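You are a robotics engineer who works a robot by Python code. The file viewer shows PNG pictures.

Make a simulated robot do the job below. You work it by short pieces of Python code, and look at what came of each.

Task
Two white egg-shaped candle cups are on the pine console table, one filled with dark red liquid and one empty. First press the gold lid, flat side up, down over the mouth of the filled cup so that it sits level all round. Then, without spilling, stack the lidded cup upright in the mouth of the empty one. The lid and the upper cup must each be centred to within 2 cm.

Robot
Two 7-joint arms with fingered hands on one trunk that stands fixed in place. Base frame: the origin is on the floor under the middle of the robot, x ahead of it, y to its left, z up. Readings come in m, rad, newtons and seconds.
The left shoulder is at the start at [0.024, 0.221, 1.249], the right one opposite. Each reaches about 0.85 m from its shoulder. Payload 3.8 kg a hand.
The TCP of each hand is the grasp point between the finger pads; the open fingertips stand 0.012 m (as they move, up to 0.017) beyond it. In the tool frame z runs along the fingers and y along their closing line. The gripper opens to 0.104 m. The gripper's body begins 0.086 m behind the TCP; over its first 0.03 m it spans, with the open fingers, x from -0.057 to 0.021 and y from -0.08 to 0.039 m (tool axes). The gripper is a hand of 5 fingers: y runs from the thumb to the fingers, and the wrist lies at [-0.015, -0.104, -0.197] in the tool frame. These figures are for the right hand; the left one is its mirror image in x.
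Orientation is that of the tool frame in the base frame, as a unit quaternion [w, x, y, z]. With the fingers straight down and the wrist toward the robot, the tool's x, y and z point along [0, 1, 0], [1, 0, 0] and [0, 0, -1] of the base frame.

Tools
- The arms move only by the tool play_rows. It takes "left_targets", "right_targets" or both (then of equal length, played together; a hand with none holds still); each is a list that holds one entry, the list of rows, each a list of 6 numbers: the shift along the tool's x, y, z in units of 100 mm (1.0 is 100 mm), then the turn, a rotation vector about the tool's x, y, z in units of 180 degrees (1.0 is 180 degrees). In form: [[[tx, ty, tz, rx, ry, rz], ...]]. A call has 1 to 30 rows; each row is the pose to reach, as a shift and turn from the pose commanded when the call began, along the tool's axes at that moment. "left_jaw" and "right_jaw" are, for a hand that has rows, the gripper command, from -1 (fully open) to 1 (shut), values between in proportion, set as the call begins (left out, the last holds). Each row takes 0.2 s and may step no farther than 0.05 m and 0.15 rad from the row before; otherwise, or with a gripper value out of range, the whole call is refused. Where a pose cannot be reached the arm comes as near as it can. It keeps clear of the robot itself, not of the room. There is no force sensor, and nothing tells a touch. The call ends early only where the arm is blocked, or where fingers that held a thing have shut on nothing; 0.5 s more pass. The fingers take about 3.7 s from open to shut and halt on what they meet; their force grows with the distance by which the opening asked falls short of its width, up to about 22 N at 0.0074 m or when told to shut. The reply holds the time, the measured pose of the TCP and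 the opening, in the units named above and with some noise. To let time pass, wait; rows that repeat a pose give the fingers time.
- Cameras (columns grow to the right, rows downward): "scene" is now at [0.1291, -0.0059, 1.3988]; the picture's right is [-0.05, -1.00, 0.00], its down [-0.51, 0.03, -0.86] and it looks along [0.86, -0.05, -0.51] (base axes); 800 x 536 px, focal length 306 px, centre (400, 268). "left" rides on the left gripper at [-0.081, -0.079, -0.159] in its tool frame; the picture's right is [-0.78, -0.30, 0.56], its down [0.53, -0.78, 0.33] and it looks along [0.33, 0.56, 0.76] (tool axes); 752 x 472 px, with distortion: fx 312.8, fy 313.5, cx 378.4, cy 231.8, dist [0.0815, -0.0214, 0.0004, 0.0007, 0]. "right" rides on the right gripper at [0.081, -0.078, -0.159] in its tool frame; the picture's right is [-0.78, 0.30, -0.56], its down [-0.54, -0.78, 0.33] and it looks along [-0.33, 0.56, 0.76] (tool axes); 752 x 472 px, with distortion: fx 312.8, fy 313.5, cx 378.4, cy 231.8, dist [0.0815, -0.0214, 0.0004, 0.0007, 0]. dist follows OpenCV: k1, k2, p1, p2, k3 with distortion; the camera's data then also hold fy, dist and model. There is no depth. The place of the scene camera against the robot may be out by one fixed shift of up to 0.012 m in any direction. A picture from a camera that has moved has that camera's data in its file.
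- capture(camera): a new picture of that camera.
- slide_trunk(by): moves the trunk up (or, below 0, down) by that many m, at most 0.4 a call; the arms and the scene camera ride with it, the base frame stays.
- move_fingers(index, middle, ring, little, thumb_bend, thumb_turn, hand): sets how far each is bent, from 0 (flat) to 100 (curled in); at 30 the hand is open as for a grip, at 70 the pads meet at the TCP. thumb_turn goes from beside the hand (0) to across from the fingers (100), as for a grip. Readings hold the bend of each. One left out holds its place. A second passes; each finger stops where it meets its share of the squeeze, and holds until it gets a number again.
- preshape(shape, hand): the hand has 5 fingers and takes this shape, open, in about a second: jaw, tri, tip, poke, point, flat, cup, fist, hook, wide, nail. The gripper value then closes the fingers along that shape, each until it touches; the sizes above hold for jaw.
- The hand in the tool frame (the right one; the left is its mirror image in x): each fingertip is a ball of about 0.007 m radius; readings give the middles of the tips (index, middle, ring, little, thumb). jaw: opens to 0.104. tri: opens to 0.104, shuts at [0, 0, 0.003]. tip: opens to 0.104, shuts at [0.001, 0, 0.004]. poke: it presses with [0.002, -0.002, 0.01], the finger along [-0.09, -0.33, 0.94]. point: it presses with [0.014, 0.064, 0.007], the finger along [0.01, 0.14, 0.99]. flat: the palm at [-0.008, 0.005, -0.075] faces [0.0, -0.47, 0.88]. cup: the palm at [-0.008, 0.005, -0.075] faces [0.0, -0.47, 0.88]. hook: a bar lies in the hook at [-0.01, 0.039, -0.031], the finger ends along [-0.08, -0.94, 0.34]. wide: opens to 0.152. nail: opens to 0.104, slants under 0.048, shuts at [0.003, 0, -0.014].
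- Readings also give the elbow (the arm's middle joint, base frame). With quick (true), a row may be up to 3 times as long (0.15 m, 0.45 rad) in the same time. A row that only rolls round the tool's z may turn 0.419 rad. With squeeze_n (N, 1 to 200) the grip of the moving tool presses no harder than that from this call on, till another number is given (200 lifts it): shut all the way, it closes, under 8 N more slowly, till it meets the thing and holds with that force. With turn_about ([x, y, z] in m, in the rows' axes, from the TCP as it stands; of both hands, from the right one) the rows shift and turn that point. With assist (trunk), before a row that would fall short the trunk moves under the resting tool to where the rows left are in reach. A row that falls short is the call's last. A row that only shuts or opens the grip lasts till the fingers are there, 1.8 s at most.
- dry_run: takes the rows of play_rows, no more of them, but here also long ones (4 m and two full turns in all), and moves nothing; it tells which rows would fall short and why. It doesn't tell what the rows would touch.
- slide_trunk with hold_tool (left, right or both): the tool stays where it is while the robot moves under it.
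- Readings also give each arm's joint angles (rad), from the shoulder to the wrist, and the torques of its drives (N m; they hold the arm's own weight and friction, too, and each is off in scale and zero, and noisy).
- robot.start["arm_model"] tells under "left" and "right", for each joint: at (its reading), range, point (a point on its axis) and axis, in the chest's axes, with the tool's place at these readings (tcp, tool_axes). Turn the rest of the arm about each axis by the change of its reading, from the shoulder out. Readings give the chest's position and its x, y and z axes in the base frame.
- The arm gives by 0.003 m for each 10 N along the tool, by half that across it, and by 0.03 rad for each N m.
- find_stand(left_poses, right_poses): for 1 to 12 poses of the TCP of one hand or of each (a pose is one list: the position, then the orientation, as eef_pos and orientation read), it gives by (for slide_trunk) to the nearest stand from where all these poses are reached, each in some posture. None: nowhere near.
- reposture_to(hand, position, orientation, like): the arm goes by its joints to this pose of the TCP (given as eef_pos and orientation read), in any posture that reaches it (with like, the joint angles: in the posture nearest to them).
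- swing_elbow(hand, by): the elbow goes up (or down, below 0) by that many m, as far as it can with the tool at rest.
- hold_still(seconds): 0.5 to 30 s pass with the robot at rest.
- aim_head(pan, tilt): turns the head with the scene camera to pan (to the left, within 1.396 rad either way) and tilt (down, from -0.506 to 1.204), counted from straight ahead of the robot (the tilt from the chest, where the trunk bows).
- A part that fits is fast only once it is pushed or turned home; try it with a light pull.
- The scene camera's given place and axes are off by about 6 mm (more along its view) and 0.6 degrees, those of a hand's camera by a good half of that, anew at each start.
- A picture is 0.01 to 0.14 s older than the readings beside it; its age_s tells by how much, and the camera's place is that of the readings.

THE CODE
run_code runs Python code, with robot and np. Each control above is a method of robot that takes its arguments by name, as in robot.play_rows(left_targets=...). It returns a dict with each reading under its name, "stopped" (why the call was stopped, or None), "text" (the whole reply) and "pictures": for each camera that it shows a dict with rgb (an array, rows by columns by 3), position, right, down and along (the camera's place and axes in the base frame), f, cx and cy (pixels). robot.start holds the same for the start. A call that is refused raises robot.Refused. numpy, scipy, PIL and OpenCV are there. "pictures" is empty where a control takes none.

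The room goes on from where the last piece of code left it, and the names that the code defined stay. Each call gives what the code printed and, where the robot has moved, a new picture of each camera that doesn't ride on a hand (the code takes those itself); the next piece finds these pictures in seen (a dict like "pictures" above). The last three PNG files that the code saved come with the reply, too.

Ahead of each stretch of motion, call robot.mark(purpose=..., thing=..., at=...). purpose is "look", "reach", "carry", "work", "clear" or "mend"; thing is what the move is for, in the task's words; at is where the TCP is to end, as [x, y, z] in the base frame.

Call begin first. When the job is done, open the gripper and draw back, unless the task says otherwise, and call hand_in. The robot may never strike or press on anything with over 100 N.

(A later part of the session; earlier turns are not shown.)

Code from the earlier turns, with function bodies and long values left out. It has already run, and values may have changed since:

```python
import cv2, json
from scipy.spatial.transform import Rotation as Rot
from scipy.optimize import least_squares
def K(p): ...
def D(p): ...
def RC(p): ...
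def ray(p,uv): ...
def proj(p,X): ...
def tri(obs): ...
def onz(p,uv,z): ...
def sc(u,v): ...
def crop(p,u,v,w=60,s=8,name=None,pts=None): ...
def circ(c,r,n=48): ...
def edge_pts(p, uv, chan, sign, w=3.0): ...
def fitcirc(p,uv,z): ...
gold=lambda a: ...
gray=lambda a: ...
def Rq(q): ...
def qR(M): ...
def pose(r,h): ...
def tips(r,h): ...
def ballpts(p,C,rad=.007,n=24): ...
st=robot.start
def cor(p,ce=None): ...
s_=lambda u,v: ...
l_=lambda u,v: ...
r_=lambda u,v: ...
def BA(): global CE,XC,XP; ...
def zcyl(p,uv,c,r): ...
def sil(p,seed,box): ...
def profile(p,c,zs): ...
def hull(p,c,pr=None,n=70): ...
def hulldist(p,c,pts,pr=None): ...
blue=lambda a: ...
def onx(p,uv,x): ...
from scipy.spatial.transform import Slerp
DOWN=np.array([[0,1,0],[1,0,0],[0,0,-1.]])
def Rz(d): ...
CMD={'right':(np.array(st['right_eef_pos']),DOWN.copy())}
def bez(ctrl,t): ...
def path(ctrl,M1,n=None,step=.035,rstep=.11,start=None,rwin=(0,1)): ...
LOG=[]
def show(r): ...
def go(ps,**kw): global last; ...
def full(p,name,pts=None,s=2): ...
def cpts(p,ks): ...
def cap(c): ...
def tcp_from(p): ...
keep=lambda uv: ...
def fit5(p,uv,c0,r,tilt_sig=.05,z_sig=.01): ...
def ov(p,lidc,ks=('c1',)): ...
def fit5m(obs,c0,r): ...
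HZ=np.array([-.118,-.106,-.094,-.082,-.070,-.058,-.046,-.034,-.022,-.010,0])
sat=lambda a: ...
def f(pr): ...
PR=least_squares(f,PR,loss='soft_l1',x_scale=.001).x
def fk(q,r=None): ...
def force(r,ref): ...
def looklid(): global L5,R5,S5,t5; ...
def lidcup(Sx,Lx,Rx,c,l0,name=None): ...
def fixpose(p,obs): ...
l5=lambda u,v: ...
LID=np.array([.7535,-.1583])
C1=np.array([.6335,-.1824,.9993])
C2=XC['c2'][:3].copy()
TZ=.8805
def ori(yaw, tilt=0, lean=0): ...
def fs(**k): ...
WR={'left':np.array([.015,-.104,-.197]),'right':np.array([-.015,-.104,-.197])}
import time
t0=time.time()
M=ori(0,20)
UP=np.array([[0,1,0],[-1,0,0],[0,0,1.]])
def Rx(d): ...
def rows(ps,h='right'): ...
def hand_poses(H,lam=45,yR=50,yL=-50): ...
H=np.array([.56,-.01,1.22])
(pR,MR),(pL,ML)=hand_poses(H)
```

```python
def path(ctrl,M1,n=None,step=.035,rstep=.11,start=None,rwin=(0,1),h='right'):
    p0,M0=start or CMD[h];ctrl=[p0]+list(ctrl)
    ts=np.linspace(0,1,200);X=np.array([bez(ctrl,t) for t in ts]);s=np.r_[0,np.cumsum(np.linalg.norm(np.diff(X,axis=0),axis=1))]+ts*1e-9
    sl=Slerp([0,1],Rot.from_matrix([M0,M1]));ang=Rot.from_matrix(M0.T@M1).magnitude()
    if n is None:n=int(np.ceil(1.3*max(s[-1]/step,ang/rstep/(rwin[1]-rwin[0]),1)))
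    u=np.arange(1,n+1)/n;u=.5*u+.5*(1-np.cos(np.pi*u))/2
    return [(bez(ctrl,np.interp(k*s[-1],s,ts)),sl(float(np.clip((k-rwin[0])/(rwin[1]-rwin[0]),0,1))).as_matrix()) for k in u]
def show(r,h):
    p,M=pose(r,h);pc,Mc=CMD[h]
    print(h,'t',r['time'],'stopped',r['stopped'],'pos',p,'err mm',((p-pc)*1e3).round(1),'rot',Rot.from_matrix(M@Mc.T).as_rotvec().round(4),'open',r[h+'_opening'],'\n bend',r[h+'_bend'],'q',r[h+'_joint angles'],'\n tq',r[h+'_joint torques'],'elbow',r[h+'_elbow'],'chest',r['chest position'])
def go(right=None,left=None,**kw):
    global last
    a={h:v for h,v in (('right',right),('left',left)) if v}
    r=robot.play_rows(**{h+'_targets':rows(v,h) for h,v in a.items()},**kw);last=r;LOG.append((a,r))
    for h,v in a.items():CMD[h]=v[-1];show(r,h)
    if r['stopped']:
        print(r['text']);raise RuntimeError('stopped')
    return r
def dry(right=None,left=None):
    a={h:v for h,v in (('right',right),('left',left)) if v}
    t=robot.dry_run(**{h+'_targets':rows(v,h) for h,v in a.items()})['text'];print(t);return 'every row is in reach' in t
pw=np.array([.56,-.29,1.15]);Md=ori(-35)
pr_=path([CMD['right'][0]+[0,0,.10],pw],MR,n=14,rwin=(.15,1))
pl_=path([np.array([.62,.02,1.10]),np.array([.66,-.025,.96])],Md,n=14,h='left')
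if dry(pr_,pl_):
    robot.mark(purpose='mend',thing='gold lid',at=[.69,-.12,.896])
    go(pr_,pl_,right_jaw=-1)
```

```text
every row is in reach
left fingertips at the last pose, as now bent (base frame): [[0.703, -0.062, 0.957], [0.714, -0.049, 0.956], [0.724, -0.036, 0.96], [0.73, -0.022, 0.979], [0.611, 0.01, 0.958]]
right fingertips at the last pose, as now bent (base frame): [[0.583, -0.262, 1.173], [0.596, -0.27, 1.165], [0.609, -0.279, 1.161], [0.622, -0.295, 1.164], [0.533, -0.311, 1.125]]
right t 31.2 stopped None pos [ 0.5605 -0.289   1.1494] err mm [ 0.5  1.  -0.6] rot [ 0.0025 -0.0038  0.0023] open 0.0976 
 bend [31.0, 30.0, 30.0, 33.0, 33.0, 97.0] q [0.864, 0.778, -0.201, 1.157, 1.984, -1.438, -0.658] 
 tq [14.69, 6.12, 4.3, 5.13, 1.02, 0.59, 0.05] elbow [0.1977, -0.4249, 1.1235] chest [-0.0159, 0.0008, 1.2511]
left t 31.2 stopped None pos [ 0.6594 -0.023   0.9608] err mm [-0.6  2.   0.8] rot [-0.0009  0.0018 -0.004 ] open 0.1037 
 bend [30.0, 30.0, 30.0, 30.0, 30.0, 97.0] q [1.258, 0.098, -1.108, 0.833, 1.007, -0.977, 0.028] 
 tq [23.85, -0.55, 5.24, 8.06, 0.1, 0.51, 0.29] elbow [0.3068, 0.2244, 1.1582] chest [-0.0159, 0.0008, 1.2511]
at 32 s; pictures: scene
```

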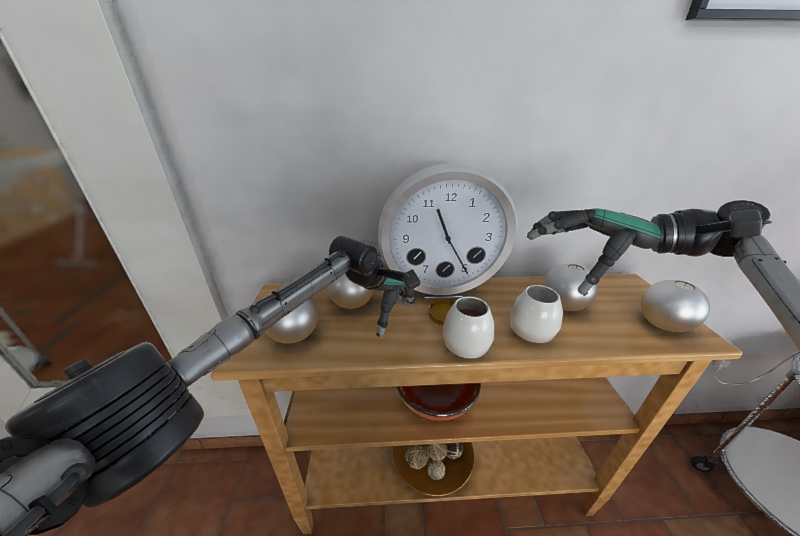

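```python
S7,L7,R7=cap('scene'),cap('left'),cap('right')
r=robot.slide_trunk(by=-.26,hold_tool='both');last=r;print(r['text'])
S8,L8,R8=cap('scene'),cap('left'),cap('right');print(S8['position'],S8['along'])
def ov2(p):
    q=cor(p);return np.vstack([proj(q,circ([*LID,.896],.0445)),proj(q,circ(C1,.032)),proj(q,circ(C2,.032)),proj(q,list(XP.values()))])
full(L8,'l.png',ov2(L8));full(R8,'r.png',ov2(R8))
```

```text
time: 39.8
left_eef_pos: [0.6596, -0.0253, 0.9616]
left_orientation: [-0.001, 0.887, 0.461, -0.001]
left_opening: 0.1037
left_shape: jaw
left_bend: [30.0, 30.0, 30.0, 30.0, 30.0, 97.0]
left_fingertips: [[-0.006, 0.0581, 0.0038], [0.0113, 0.0589, 0.0048], [0.0281, 0.0603, 0.0002], [0.043, 0.0563, -0.0178], [-0.0001, -0.0591, 0.0014]]
left_joint angles: [1.969, 0.197, -0.892, 1.271, 1.107, -1.6, 0.302]
left_joint torques: [21.95, 1.43, 6.21, 5.7, -0.1, 0.53, 0.18]
left_elbow: [0.4101, 0.2539, 0.9699]
right_eef_pos: [0.5591, -0.2899, 1.1497]
right_orientation: [-0.129, 0.314, 0.869, 0.361]
right_opening: 0.0976
right_shape: jaw
right_bend: [31.0, 30.0, 30.0, 33.0, 33.0, 97.0]
right_fingertips: [[0.0059, 0.0578, 0.0036], [-0.0107, 0.0589, 0.0035], [-0.0279, 0.0603, -0.0006], [-0.0415, 0.0536, -0.0168], [-0.0004, -0.0581, 0.0023]]
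right_joint angles: [1.864, 0.855, -0.269, 1.213, 1.981, -1.665, -0.056]
right_joint torques: [12.58, 1.44, 3.55, 3.25, 0.73, 1.29, -0.03]
right_elbow: [0.3212, -0.4364, 0.9582]
trunk travel left (down, up): [-0.062, 0.395]
chest position: [0.085, 0.0004, 0.9681]
chest axes: [[0.9193, 0.0001, -0.3935], [0.0, 1.0, 0.0001], [0.3935, -0.0001, 0.9193]]
head pan, tilt: [-0.054, 0.482]
[ 0.2713 -0.0059  1.0564] [ 0.6312 -0.0482 -0.7741]
at 42 s; pictures: scene, l.png, r.png
```

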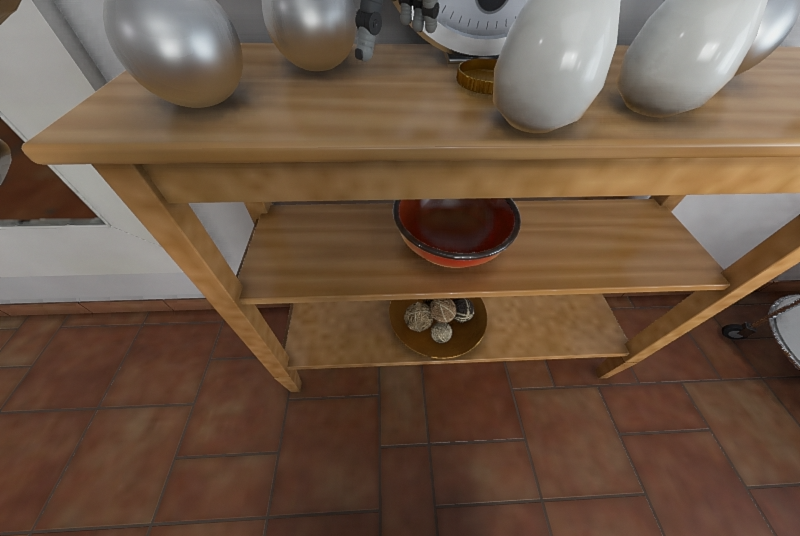

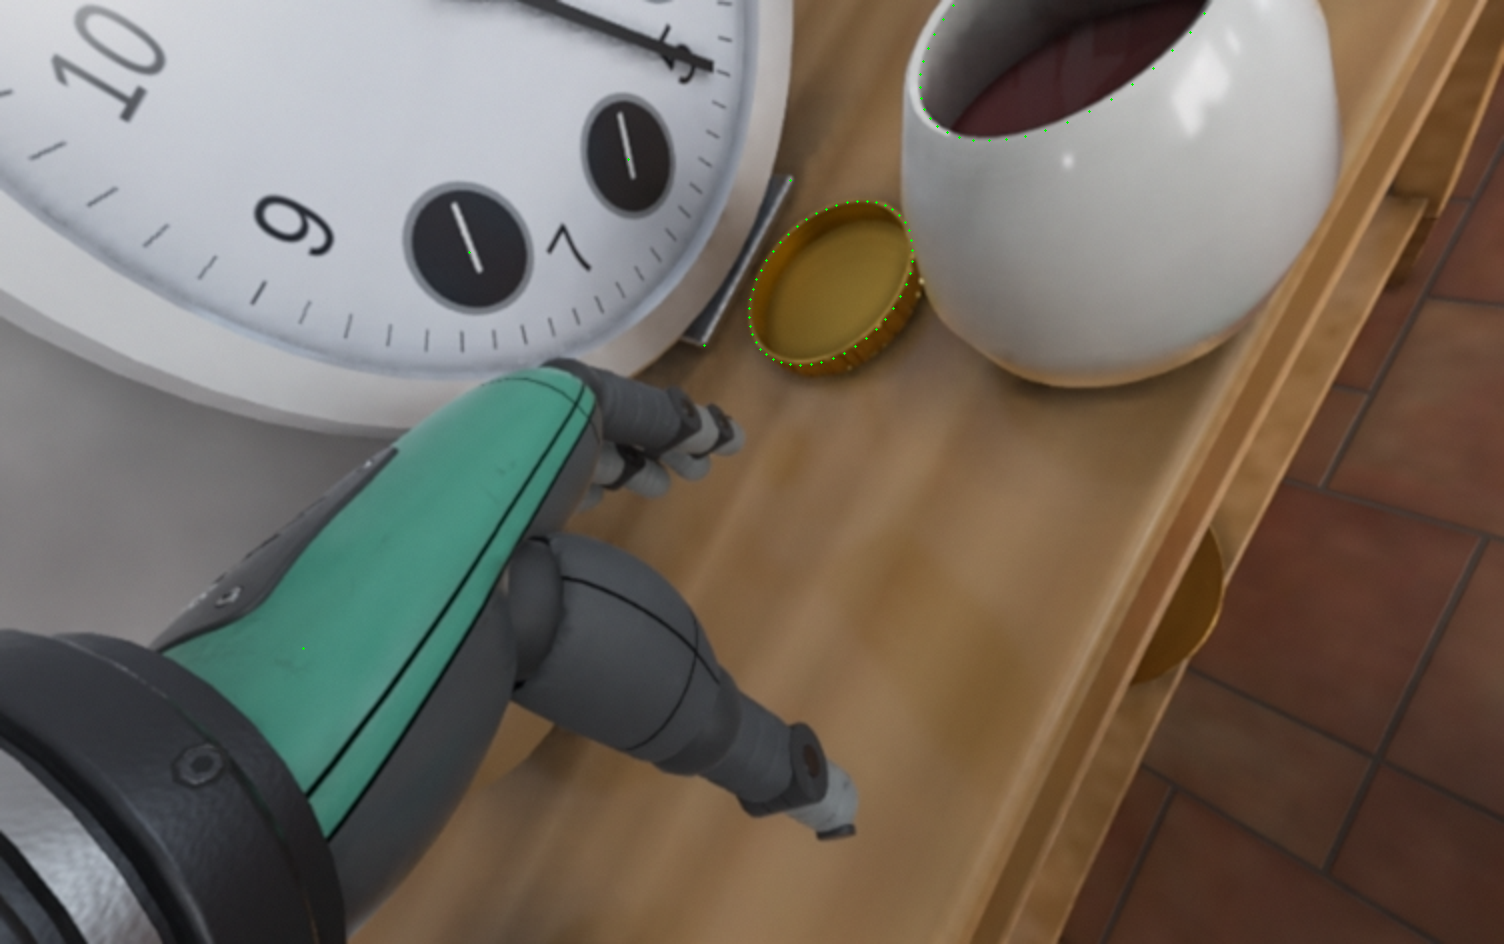

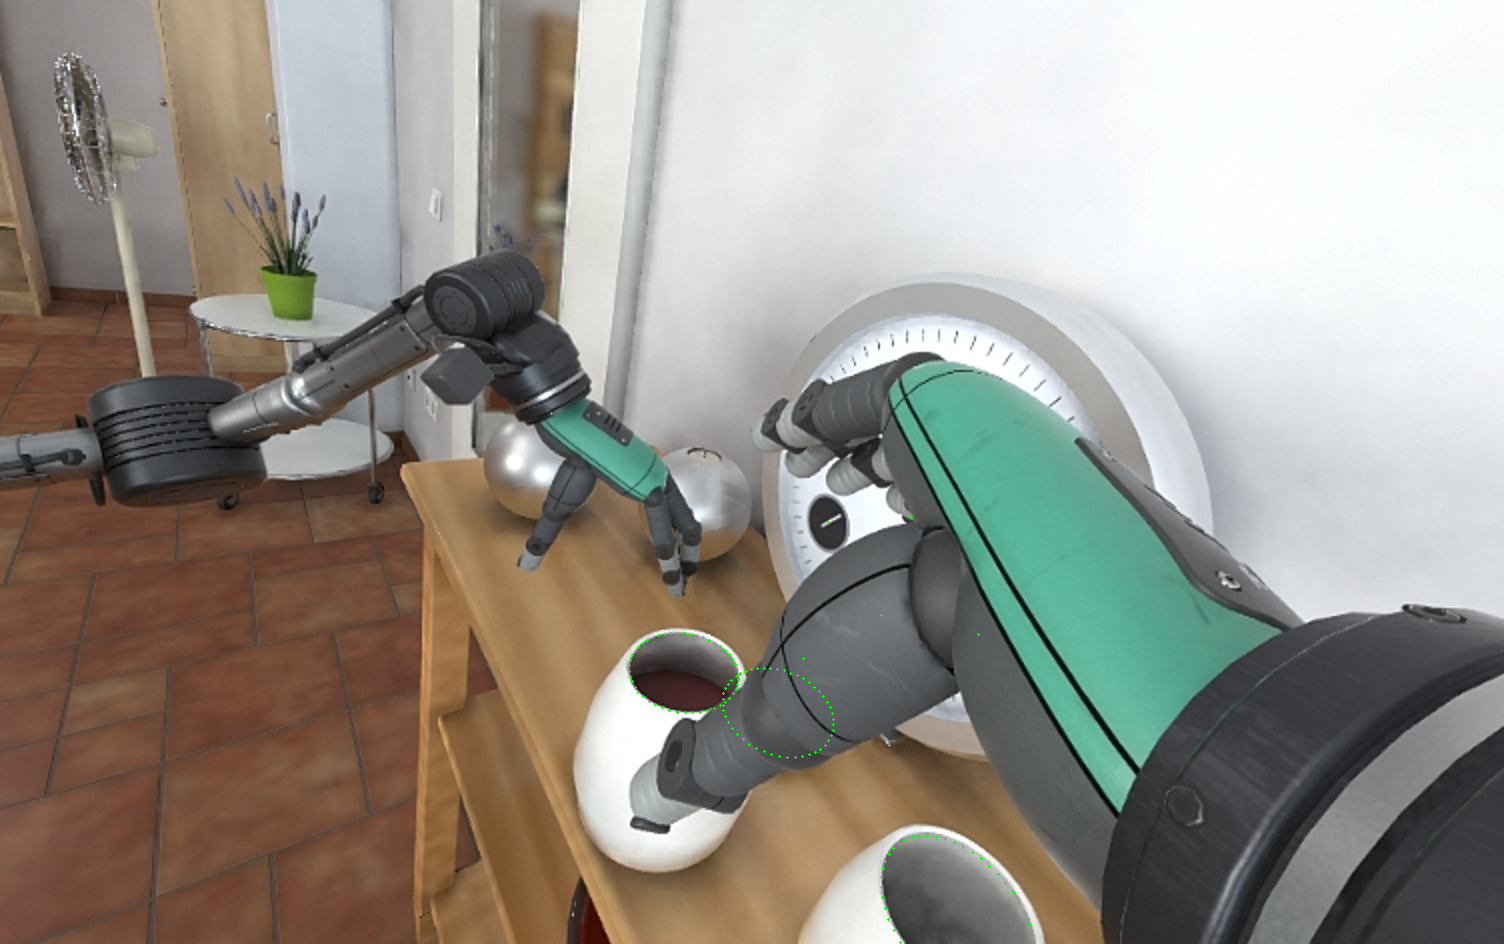

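```python
robot.mark(purpose='look',thing='gold lid',at=list(map(float,CMD['left'][0])))
r=robot.aim_head(pan=-.3,tilt=-.24);last=r
pl,Ml=pose(last,'left');q=cor(R8)
def intool(uv,x):
    d=Ml.T@ray(q,np.array(uv)/2)[0];o=Ml.T@(q['position']-pl);return o+d*(x-o[0])/d[0]
for nm,uv,x in [('ttip',(528,560),0),('tIP',(537,543),0),('tMCP',(553,512),0),('tmid',(569,487),.002),('tbase',(580,463),.005),('tinner',(592,487),.0),('knuckle',(652,499),-.008),('pip',(664,548),-.01),('itip',(675,588),-.006),('palm edge',(610,478),-.015),('ring',(550,397),.015),('ball',(540,360),.015),('wrist',(485,292),.015),('cam',(455,376),-.085)]:print(nm,intool(uv,x))
```

```text
ttip [ 0.     -0.0609  0.0006]
tIP [ 0.     -0.0553 -0.0161]
tMCP [ 0.     -0.0457 -0.0458]
tmid [ 0.002  -0.0363 -0.0683]
tbase [ 0.005  -0.0307 -0.0884]
tinner [ 0.     -0.019  -0.0727]
knuckle [-0.008   0.0272 -0.0754]
pip [-0.01    0.0426 -0.036 ]
itip [-0.006   0.057   0.0016]
palm edge [-0.015  -0.0048 -0.0901]
ring [ 0.015  -0.059  -0.1323]
ball [ 0.015  -0.0679 -0.1586]
wrist [ 0.015  -0.1069 -0.1982]
cam [-0.085  -0.0866 -0.1705]
at 44 s; pictures: scene
```

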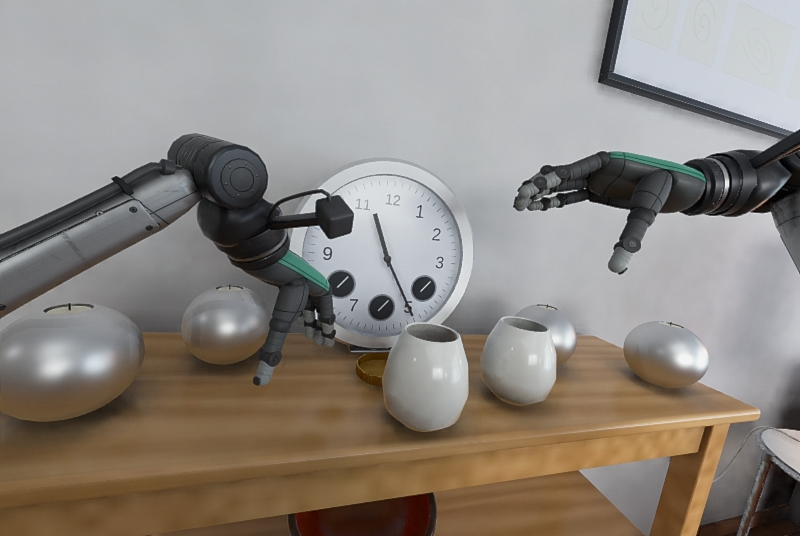

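```python
def chain(a,b,n=4): return list(np.linspace(a,b,n))
def handmodel(ft=None):
    ft=np.array(ft if ft is not None else [[0.006,0.059,0.003],[-0.011,0.059,0.004],[-0.028,0.06,0],[-0.043,0.057,-0.019],[0,-0.06,0.002]])
    s=[];t=ft[4];b=np.array([-.002,-.04,-.06])
    s+=chain([*t,.008],[*(b+.25*(t-b)),.011],6)+chain([-.002,-.036,-.068,.016],[-.005,-.031,-.088,.017],3)
    for i in range(4):
        k=np.array([ft[i,0],.028 if i<3 else .024,-.073]);s+=chain([*ft[i],.007],[*k,.011],8)
    for x in (.005,-.018,-.041): s+=chain([x,.018,-.087,.016],[x*.8-.003,-.04,-.12,.016],5)
    s+=[[-.015,-.059,-.132,.037],[-.015,-.07,-.16,.042],[-.015,-.104,-.197,.05],[.085,-.086,-.17,.033]]+chain([.02,-.075,-.16,.012],[.06,-.083,-.168,.012],3)
    return np.array(s)
HM=handmodel()
def dcup(X,c):
    pr=np.c_[np.interp(np.linspace(-.118,0,60),HZ,PR),np.linspace(-.118,0,60)];pr=np.vstack([pr,np.c_[np.linspace(0,.036,10),np.zeros(10)]])
    rz=np.c_[np.linalg.norm(X[:,:2]-c[:2],axis=1),X[:,2]-c[2]]
    d=np.linalg.norm(rz[:,None]-pr[None],axis=2).min(1)
    return np.where((rz[:,1]<0)&(rz[:,1]>-.118)&(rz[:,0]<np.interp(rz[:,1],HZ,PR)),-d,d)
BALLS=np.array([[.821,.09,.94],[.701,.22,.94],[.79,-.497,.94],[.70,-.705,.94]])
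def spheres(p,M,h,hm=None):
    hm=HM if hm is None else hm
    return p+(hm[:,:3]*([1,1,1] if h=='right' else [-1,1,1]))@M.T,hm[:,3]
def clear(ps,h,hm=None):
    o={}
    for p,M in ps:
        X,r=spheres(p,M,h,hm)
        d={'c1':dcup(X,C1),'c2':dcup(X,C2),'ball':np.linalg.norm(X[:,None]-BALLS,axis=2).min(1)-.062,
           'clock':np.hypot(np.maximum(.817-X[:,0],0),np.maximum(np.linalg.norm(X[:,1:]-[-.165,1.06],axis=1)-.18,0)),
           'table':np.hypot(np.maximum(.585-X[:,0],0),np.maximum(X[:,2]-TZ,0))}
        for k,v in d.items():o[k]=min(o.get(k,9),round(float((v-r).min()),4))
    return o
Mdr=ori(-35,0,8);ftl=np.array(last['left_fingertips'])
pin=np.array([.746,-.152,.8915])-Mdr@ftl[1];print(pin,np.linalg.norm((pin+ftl@Mdr.T)[:,:2]-LID,axis=1),(pin+ftl@Mdr.T)[:,2])
a1=path([pin+[0,.01,.05],pin+[0,0,.024]],Mdr,h='left',step=.025);print(clear(a1,'left'))
a2=path([pin],Mdr,start=a1[-1],n=4)
pend=pin+[-.06,.125,0]
a3=path([pin+[-.012,.06,0],pend],Mdr,start=a2[-1],n=12);print(clear(a2+a3,'left'))
l=LID.copy()
for i,(p,M) in enumerate(path([pin+[-.012,.06,0],pend],Mdr,start=a2[-1],n=200)):
    for t in (p+ftl[:3]@M.T)[:,:2]:
        d=np.linalg.norm(t-l)
        if d>.036:l+=(t-l)*(d-.036)/d
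    if i%20==19:print(l,np.linalg.norm(l-C1[:2]).round(3))
dry(left=a1+a2+a3)
```

```text
[ 0.6917 -0.1268  0.8978] [0.0193 0.0098 0.02   0.0375 0.1281] [0.8949 0.8915 0.8937 0.9095 0.8965]
{'c1': 0.0259, 'c2': 0.1336, 'ball': 0.0853, 'clock': 0.0457, 'table': 0.0288}
{'c1': 0.0249, 'c2': 0.134, 'ball': 0.0767, 'clock': 0.0457, 'table': 0.0048}
[ 0.7535 -0.1583] 0.122
[ 0.7534 -0.1546] 0.123
[ 0.7522 -0.1403] 0.126
[ 0.7492 -0.1242] 0.13
[ 0.7447 -0.1073] 0.134
[ 0.7387 -0.0907] 0.14
[ 0.7305 -0.0762] 0.144
[ 0.7226 -0.0638] 0.148
[ 0.7159 -0.054 ] 0.153
[ 0.7109 -0.0469] 0.156
every row is in reach
left fingertips at the last pose, as now bent (base frame): [[0.674, -0.039, 0.896], [0.685, -0.026, 0.893], [0.696, -0.013, 0.894], [0.703, 0.003, 0.911], [0.582, 0.033, 0.896]]
at 47 s; pictures: scene
```

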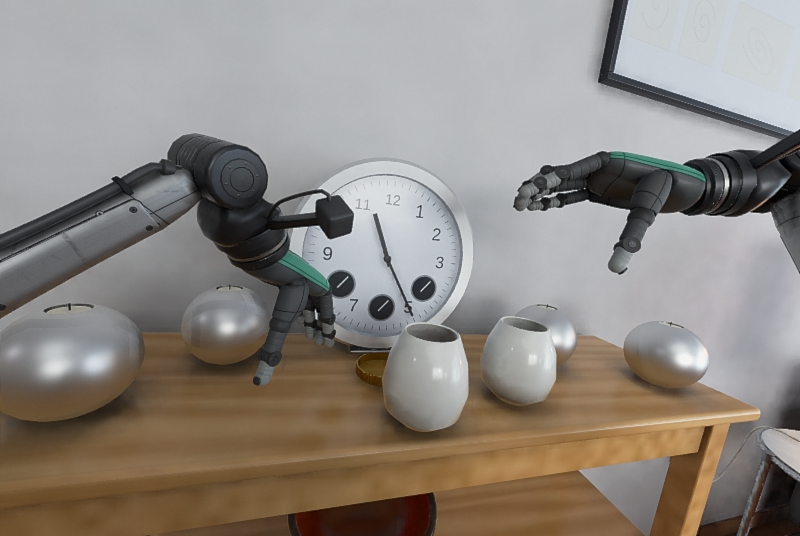

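```python
import re
def sync(h):
    # read the commanded pose back from dry runs (nothing moves)
    ft=np.array(last[h+'_fingertips']);A=[];B=[]
    for sh in ([0,0,0],[1.03,0,-.37],[-1.01,.23,-.51],[0,-1.07,-.33],[.11,.17,-1.39]):
        t=robot.dry_run(**{h+'_targets':[[[*sh,0,0,0]]]})['text']
        m=re.search(h+r' fingertips at the last pose.*?: (\[\[.*\]\])',t)
        if m and 'every row is in reach' in t:A.append(ft+np.array(sh)/10);B.append(np.array(json.loads(m.group(1))))
    A=np.vstack(A);B=np.vstack(B);M=Rot.align_vectors(B-B.mean(0),A-A.mean(0))[0].as_matrix();p=B.mean(0)-M@A.mean(0)
    print('sync',h,len(A),(p-CMD[h][0])*1e3,Rot.from_matrix(M@CMD[h][1].T).as_rotvec());CMD[h]=(p,M)
sync('left');sync('right')
a1=path([pin+[0,.005,.06],pin+[0,0,.045],pin+[0,0,-.0003]],Mdr,h='left',step=.02,rwin=(0,.7));print(clear(a1,'left'),np.array([p for p,M in a1]))
robot.mark(purpose='mend',thing='gold lid',at=pin.tolist())
go(left=a1)
S8,L8=cap('scene'),cap('left')
crop(L8,380,220,100,6,'l.png',pts=ov2(L8));crop(S8,380,350,60,8,'s.png');
```

```text
sync left 25 [-0.905   0.6312  1.2514] [-0.0033  0.0001 -0.001 ]
sync right 15 [-0.0696  0.4787 -0.8709] [-0.0031  0.0013 -0.0009]
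{'c1': 0.0249, 'c2': 0.1347, 'ball': 0.0849, 'clock': 0.0457, 'table': 0.0045} [[ 0.662  -0.033   0.9609]
 [ 0.666  -0.0449  0.9603]
 [ 0.6708 -0.0596  0.9591]
 [ 0.6762 -0.0762  0.9571]
 [ 0.6819 -0.0936  0.9535]
 [ 0.687  -0.1101  0.9465]
 [ 0.6904 -0.1217  0.934 ]
 [ 0.6915 -0.1258  0.9192]
 [ 0.6917 -0.1267  0.9067]
 [ 0.6917 -0.1268  0.8975]]
left t 54.8 stopped None pos [ 0.6917 -0.1262  0.8985] err mm [-0.   0.6  1. ] rot [ 0.0015 -0.0056  0.0053] open 0.1035 
 bend [30.0, 30.0, 30.0, 30.0, 30.0, 97.0] q [2.049, -0.012, -1.185, 0.894, 1.316, -1.258, 0.326] 
 tq [20.8, 1.37, 4.97, 4.84, 0.15, 0.26, 0.16] elbow [0.4106, 0.1885, 0.9881] chest [0.0842, -0.0001, 0.9688]
at 56 s; pictures: scene, l.png, s.png
```

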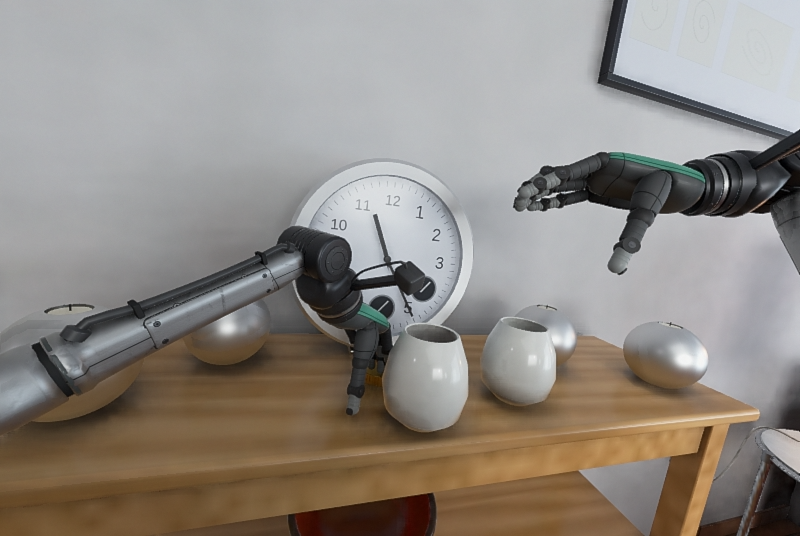

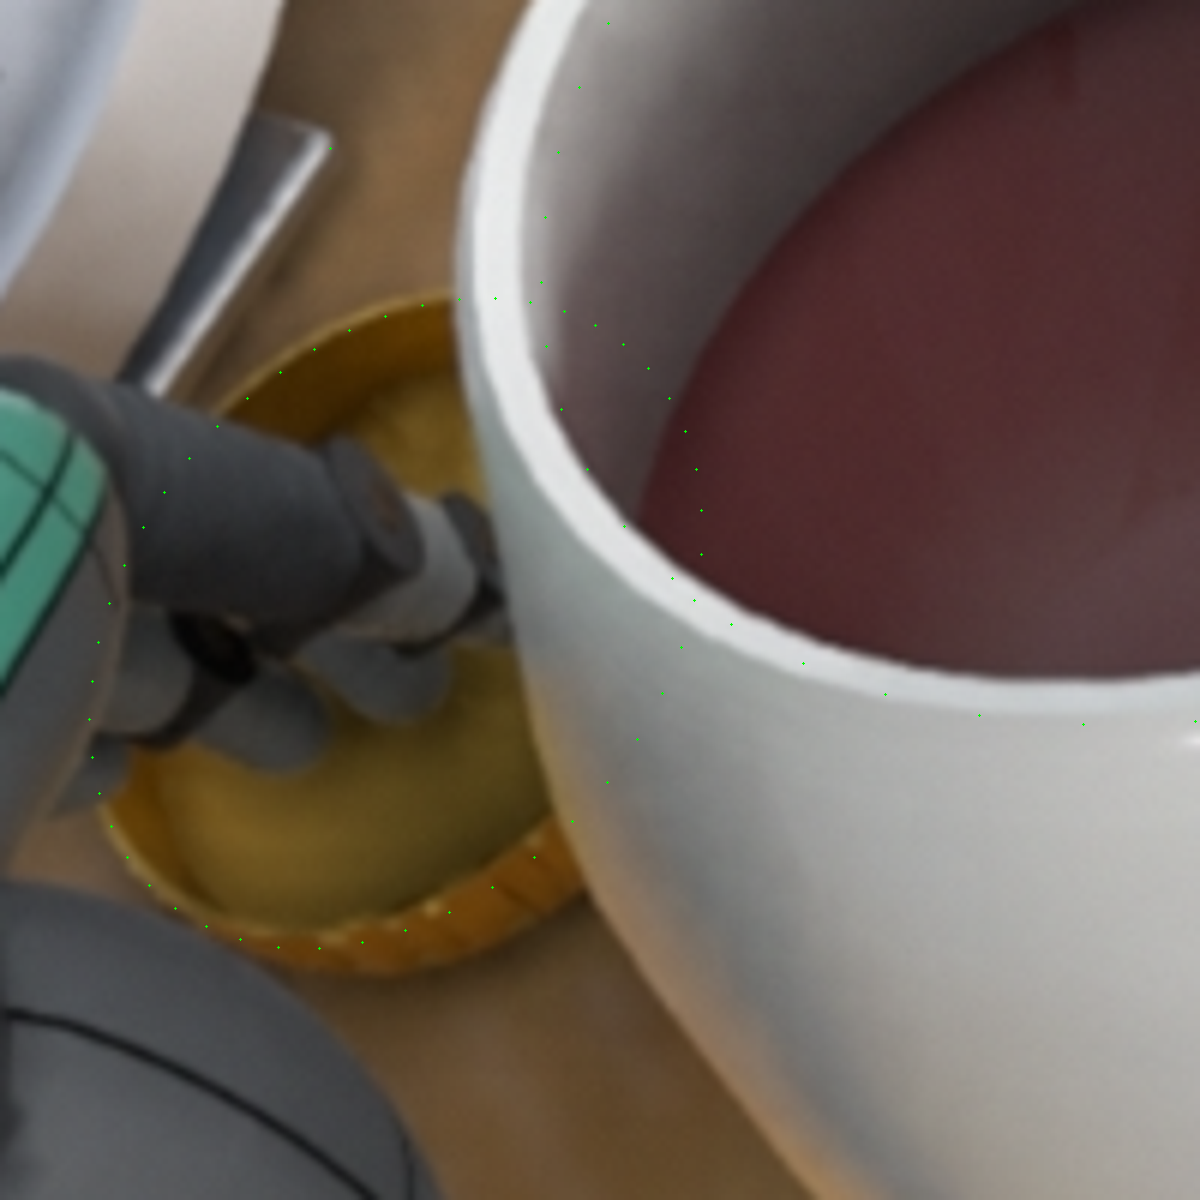

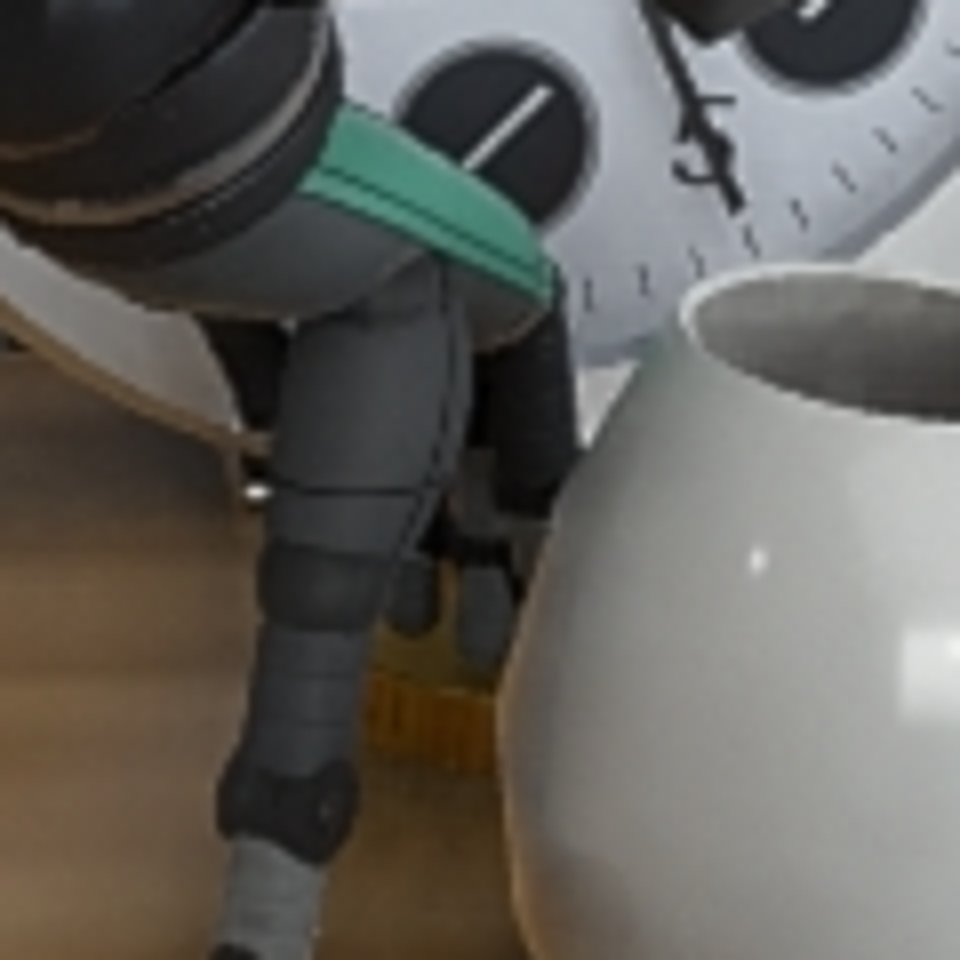

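```python
dz=np.array([0,0,-.002])
a3=path([pin+dz*1.5+[0,.015,0],pin+dz+[-.015,.07,0],pend+dz],Mdr,h='left',n=13)
robot.mark(purpose='mend',thing='gold lid',at=(pend+dz).tolist())
go(left=a3)
S8,L8=cap('scene'),cap('left')
full(L8,'l.png',ov2(L8));crop(S8,300,360,70,8,'s.png');
```

```text
left t 59.8 stopped None pos [ 0.6311 -0.0016  0.8971] err mm [-0.6  0.2  1.3] rot [-0.0039 -0.013   0.0014] open 0.1041 
 bend [30.0, 30.0, 29.0, 30.0, 30.0, 97.0] q [1.934, 0.492, -1.119, 1.552, 1.36, -1.353, 0.457] 
 tq [16.84, 2.11, 6.34, 4.06, 0.38, -0.43, 0.24] elbow [0.3905, 0.3357, 0.9553] chest [0.0835, 0.0001, 0.9671]
at 61 s; pictures: scene, l.png, s.png
```

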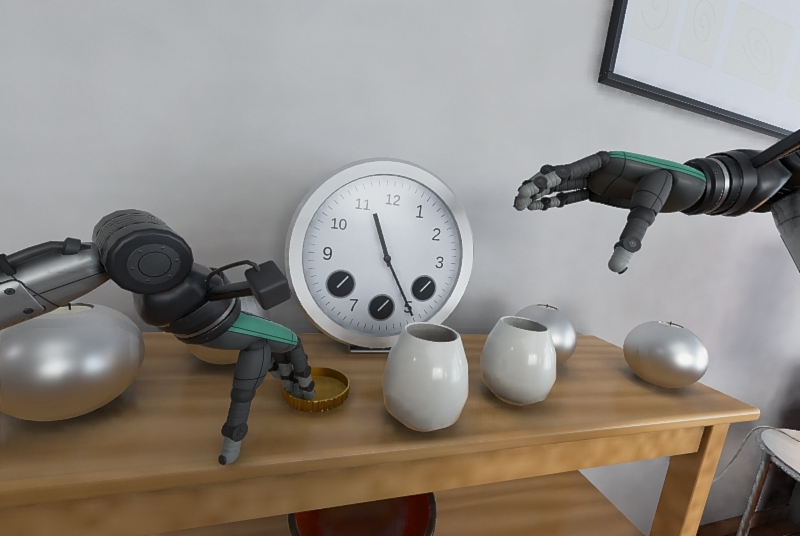

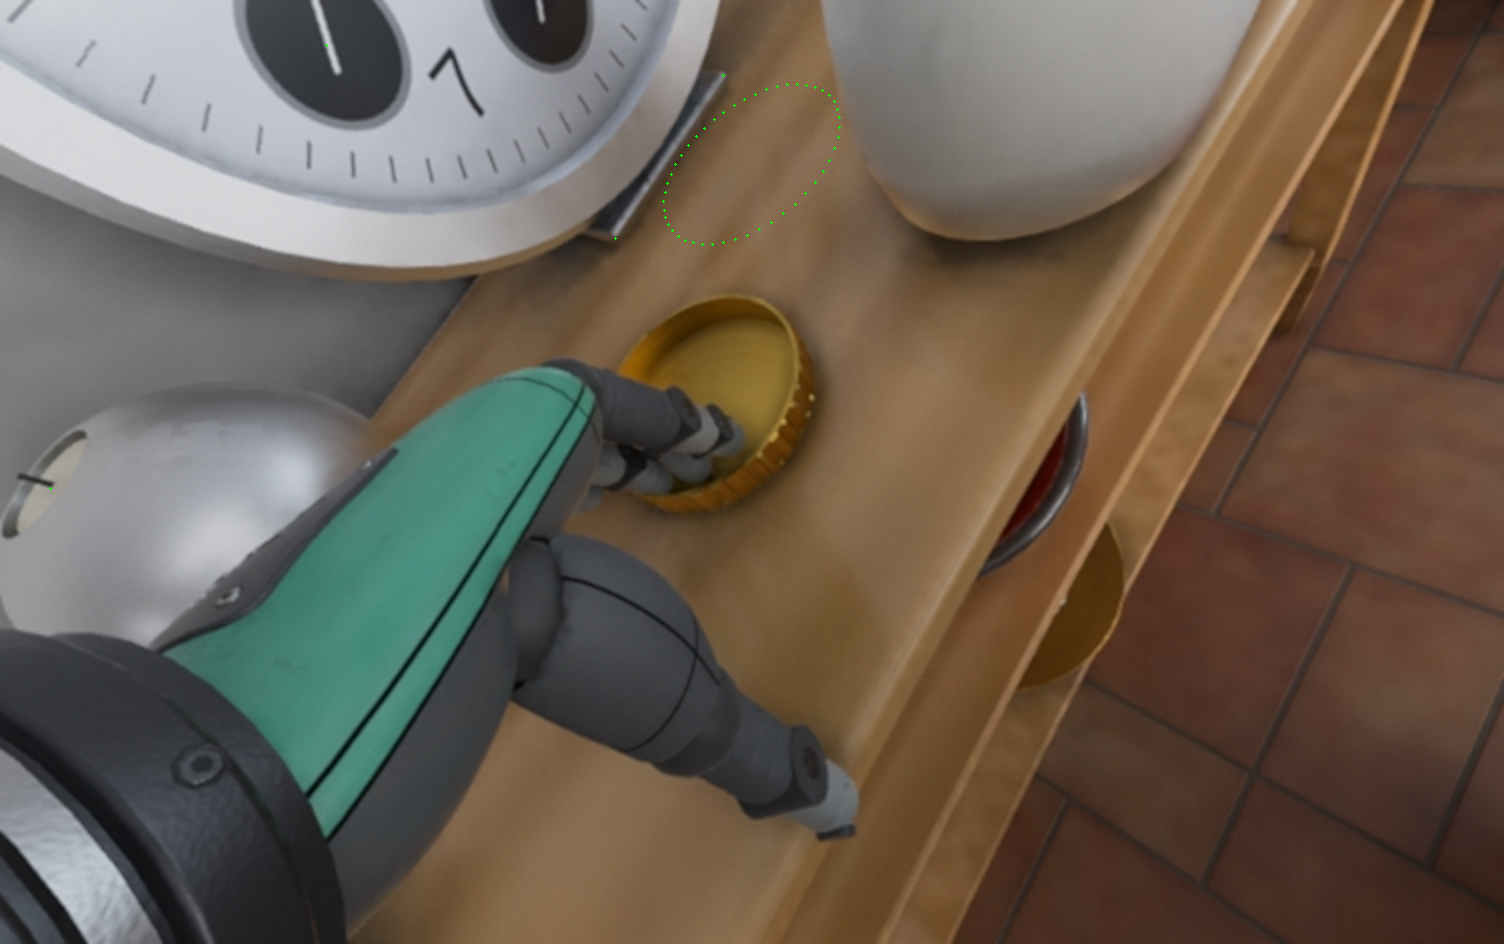

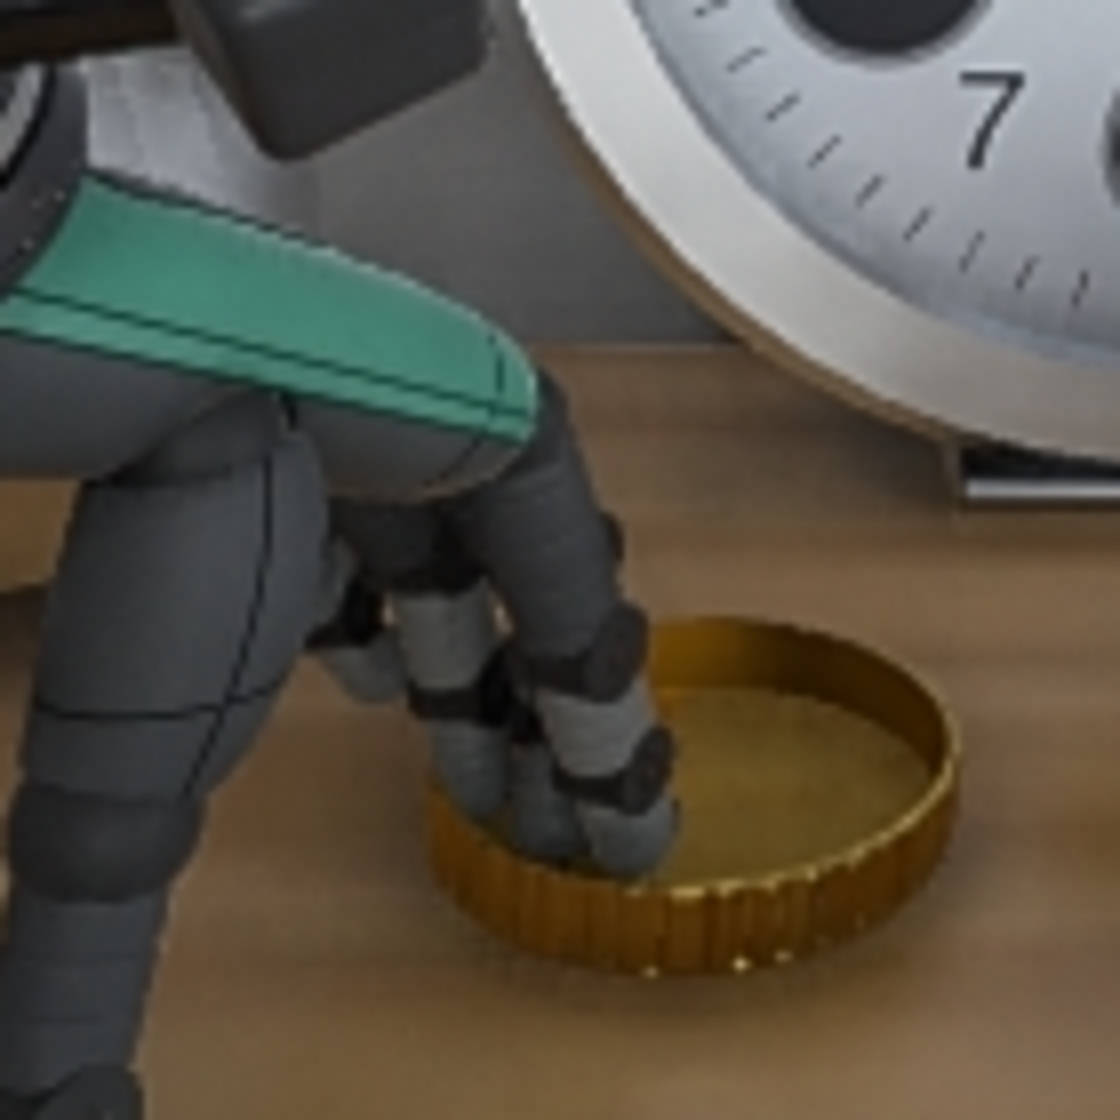

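```python
def dial(p,k,w=None):
    q=cor(p);cen=XP[k].copy();t=np.linspace(0,2*np.pi,40,endpoint=False);rr=.0232
    for w in (w or 4,1.5):
        uv=edge_pts(p,proj(q,cen+rr*np.c_[0*t,np.cos(t),np.sin(t)]),gray,1,w);Y=onx(q,uv,cen[0])[:,1:]
        s=least_squares(lambda s:np.linalg.norm(Y-s[:2],axis=1)-s[2],[*cen[1:],rr],loss='soft_l1',f_scale=.0004).x;cen[1:]=s[:2];rr=s[2]
    return proj(q,cen)[0]
def rimc(p,cen,w=3):
    q=cor(p);cen=np.array(cen[:3])
    for w in (w,1.5):
        uv=edge_pts(p,proj(q,circ(cen,.032)),gray,1,w);s,_=fitcirc(q,uv,cen[2]);cen[:2]=s[:2]
    return proj(q,cen)[0]
for k in ('d1','d2','d3'):print(k,dial(S8,k),proj(cor(S8),XP[k])[0])
for cc_ in (C1,C2):print(rimc(S8,cc_),proj(cor(S8),cc_)[0])
print(proj(cor(S8),XP['sl'])[0],(230+968/8,290+490/8))
uvS=np.array([(660,620),(730,617),(820,630),(900,668),(950,720),(957,760),(920,820),(850,860),(770,882),(680,892),(580,880),(480,830)])/8+[230,290]
uvL=np.array([(622,362),(660,322),(700,300),(740,295),(775,310),(797,345),(797,385),(778,425),(745,462),(710,484),(660,496)])/2
print(fitcirc(cor(S8),uvS,.896),fitcirc(cor(L8),uvL,.896))
x,sd,_=fit5m([(cor(S8),uvS),(cor(L8),uvL)],[.71,-.047,.896],.0445);print(x,sd)
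LID=x[:2];Mgl=ori(-35,0,2)
pgl=np.array([*LID,.8935])-Rz(-35)@DOWN@[.0055,0,0]
p0=CMD['left'][0]
a=path([p0+[.004,-.006,.045],(p0+pgl)/2+[0,0,.05],pgl+[0,0,.032]],Mgl,h='left',step=.018);print(clear(a,'left'),np.array([p for p,M in a]))
```

```text
d1 [340.7406 284.1007] [340.2923 283.9876]
d2 [381.2787 307.5473] [381.367  307.7722]
d3 [423.643  288.5622] [423.735  288.0225]
[431.5893 332.2046] [431.6737 333.1773]
[524.4758 324.132 ] [525.1192 324.8552]
[350.3901 353.1428] (351.0, 351.25)
(array([ 0.7062, -0.0525,  0.0446]), np.float64(0.0002898209990041742)) (array([ 0.7039, -0.0524,  0.0443]), np.float64(0.0003904153315913289))
[ 0.702  -0.0517  0.8985  0.0071 -0.0301] [0.0006 0.0002 0.0005 0.0049 0.0074]
{'c1': 0.0742, 'c2': 0.203, 'ball': 0.0743, 'clock': 0.0395, 'table': 0.0117} [[ 0.6329 -0.0033  0.9046]
 [ 0.6364 -0.0066  0.9166]
 [ 0.6442 -0.0132  0.9286]
 [ 0.6567 -0.0231  0.9355]
 [ 0.6705 -0.0338  0.936 ]
 [ 0.6827 -0.0434  0.933 ]
 [ 0.6923 -0.051   0.9289]
 [ 0.6988 -0.0562  0.9255]]
at 61 s; pictures: none, as the robot has not moved
```

```python
robot.mark(purpose='mend',thing='gold lid',at=pgl.tolist())
go(left=a)
S9,L9=cap('scene'),cap('left')
full(L9,'l.png',ov2(L9));crop(L9,405,310,85,7,'a.png',pts=ov2(L9));crop(S9,305,370,50,10,'s.png',pts=np.vstack([ov2(S9),ballpts(cor(S9),tips(last,'left'),.006)]));
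```

```text
left t 63.9 stopped None pos [ 0.7003 -0.0551  0.924 ] err mm [ 1.5  1.1 -1.5] rot [0.0032 0.0028 0.0004] open 0.1041 
 bend [30.0, 30.0, 30.0, 30.0, 30.0, 97.0] q [2.075, 0.14, -1.159, 1.023, 1.297, -1.356, 0.258] 
 tq [24.57, 2.84, 6.28, 4.77, -0.07, 0.53, 0.2] elbow [0.4119, 0.2352, 0.9921] chest [0.0837, 0.0001, 0.9682]
at 65 s; pictures: scene, l.png, a.png, s.png
```

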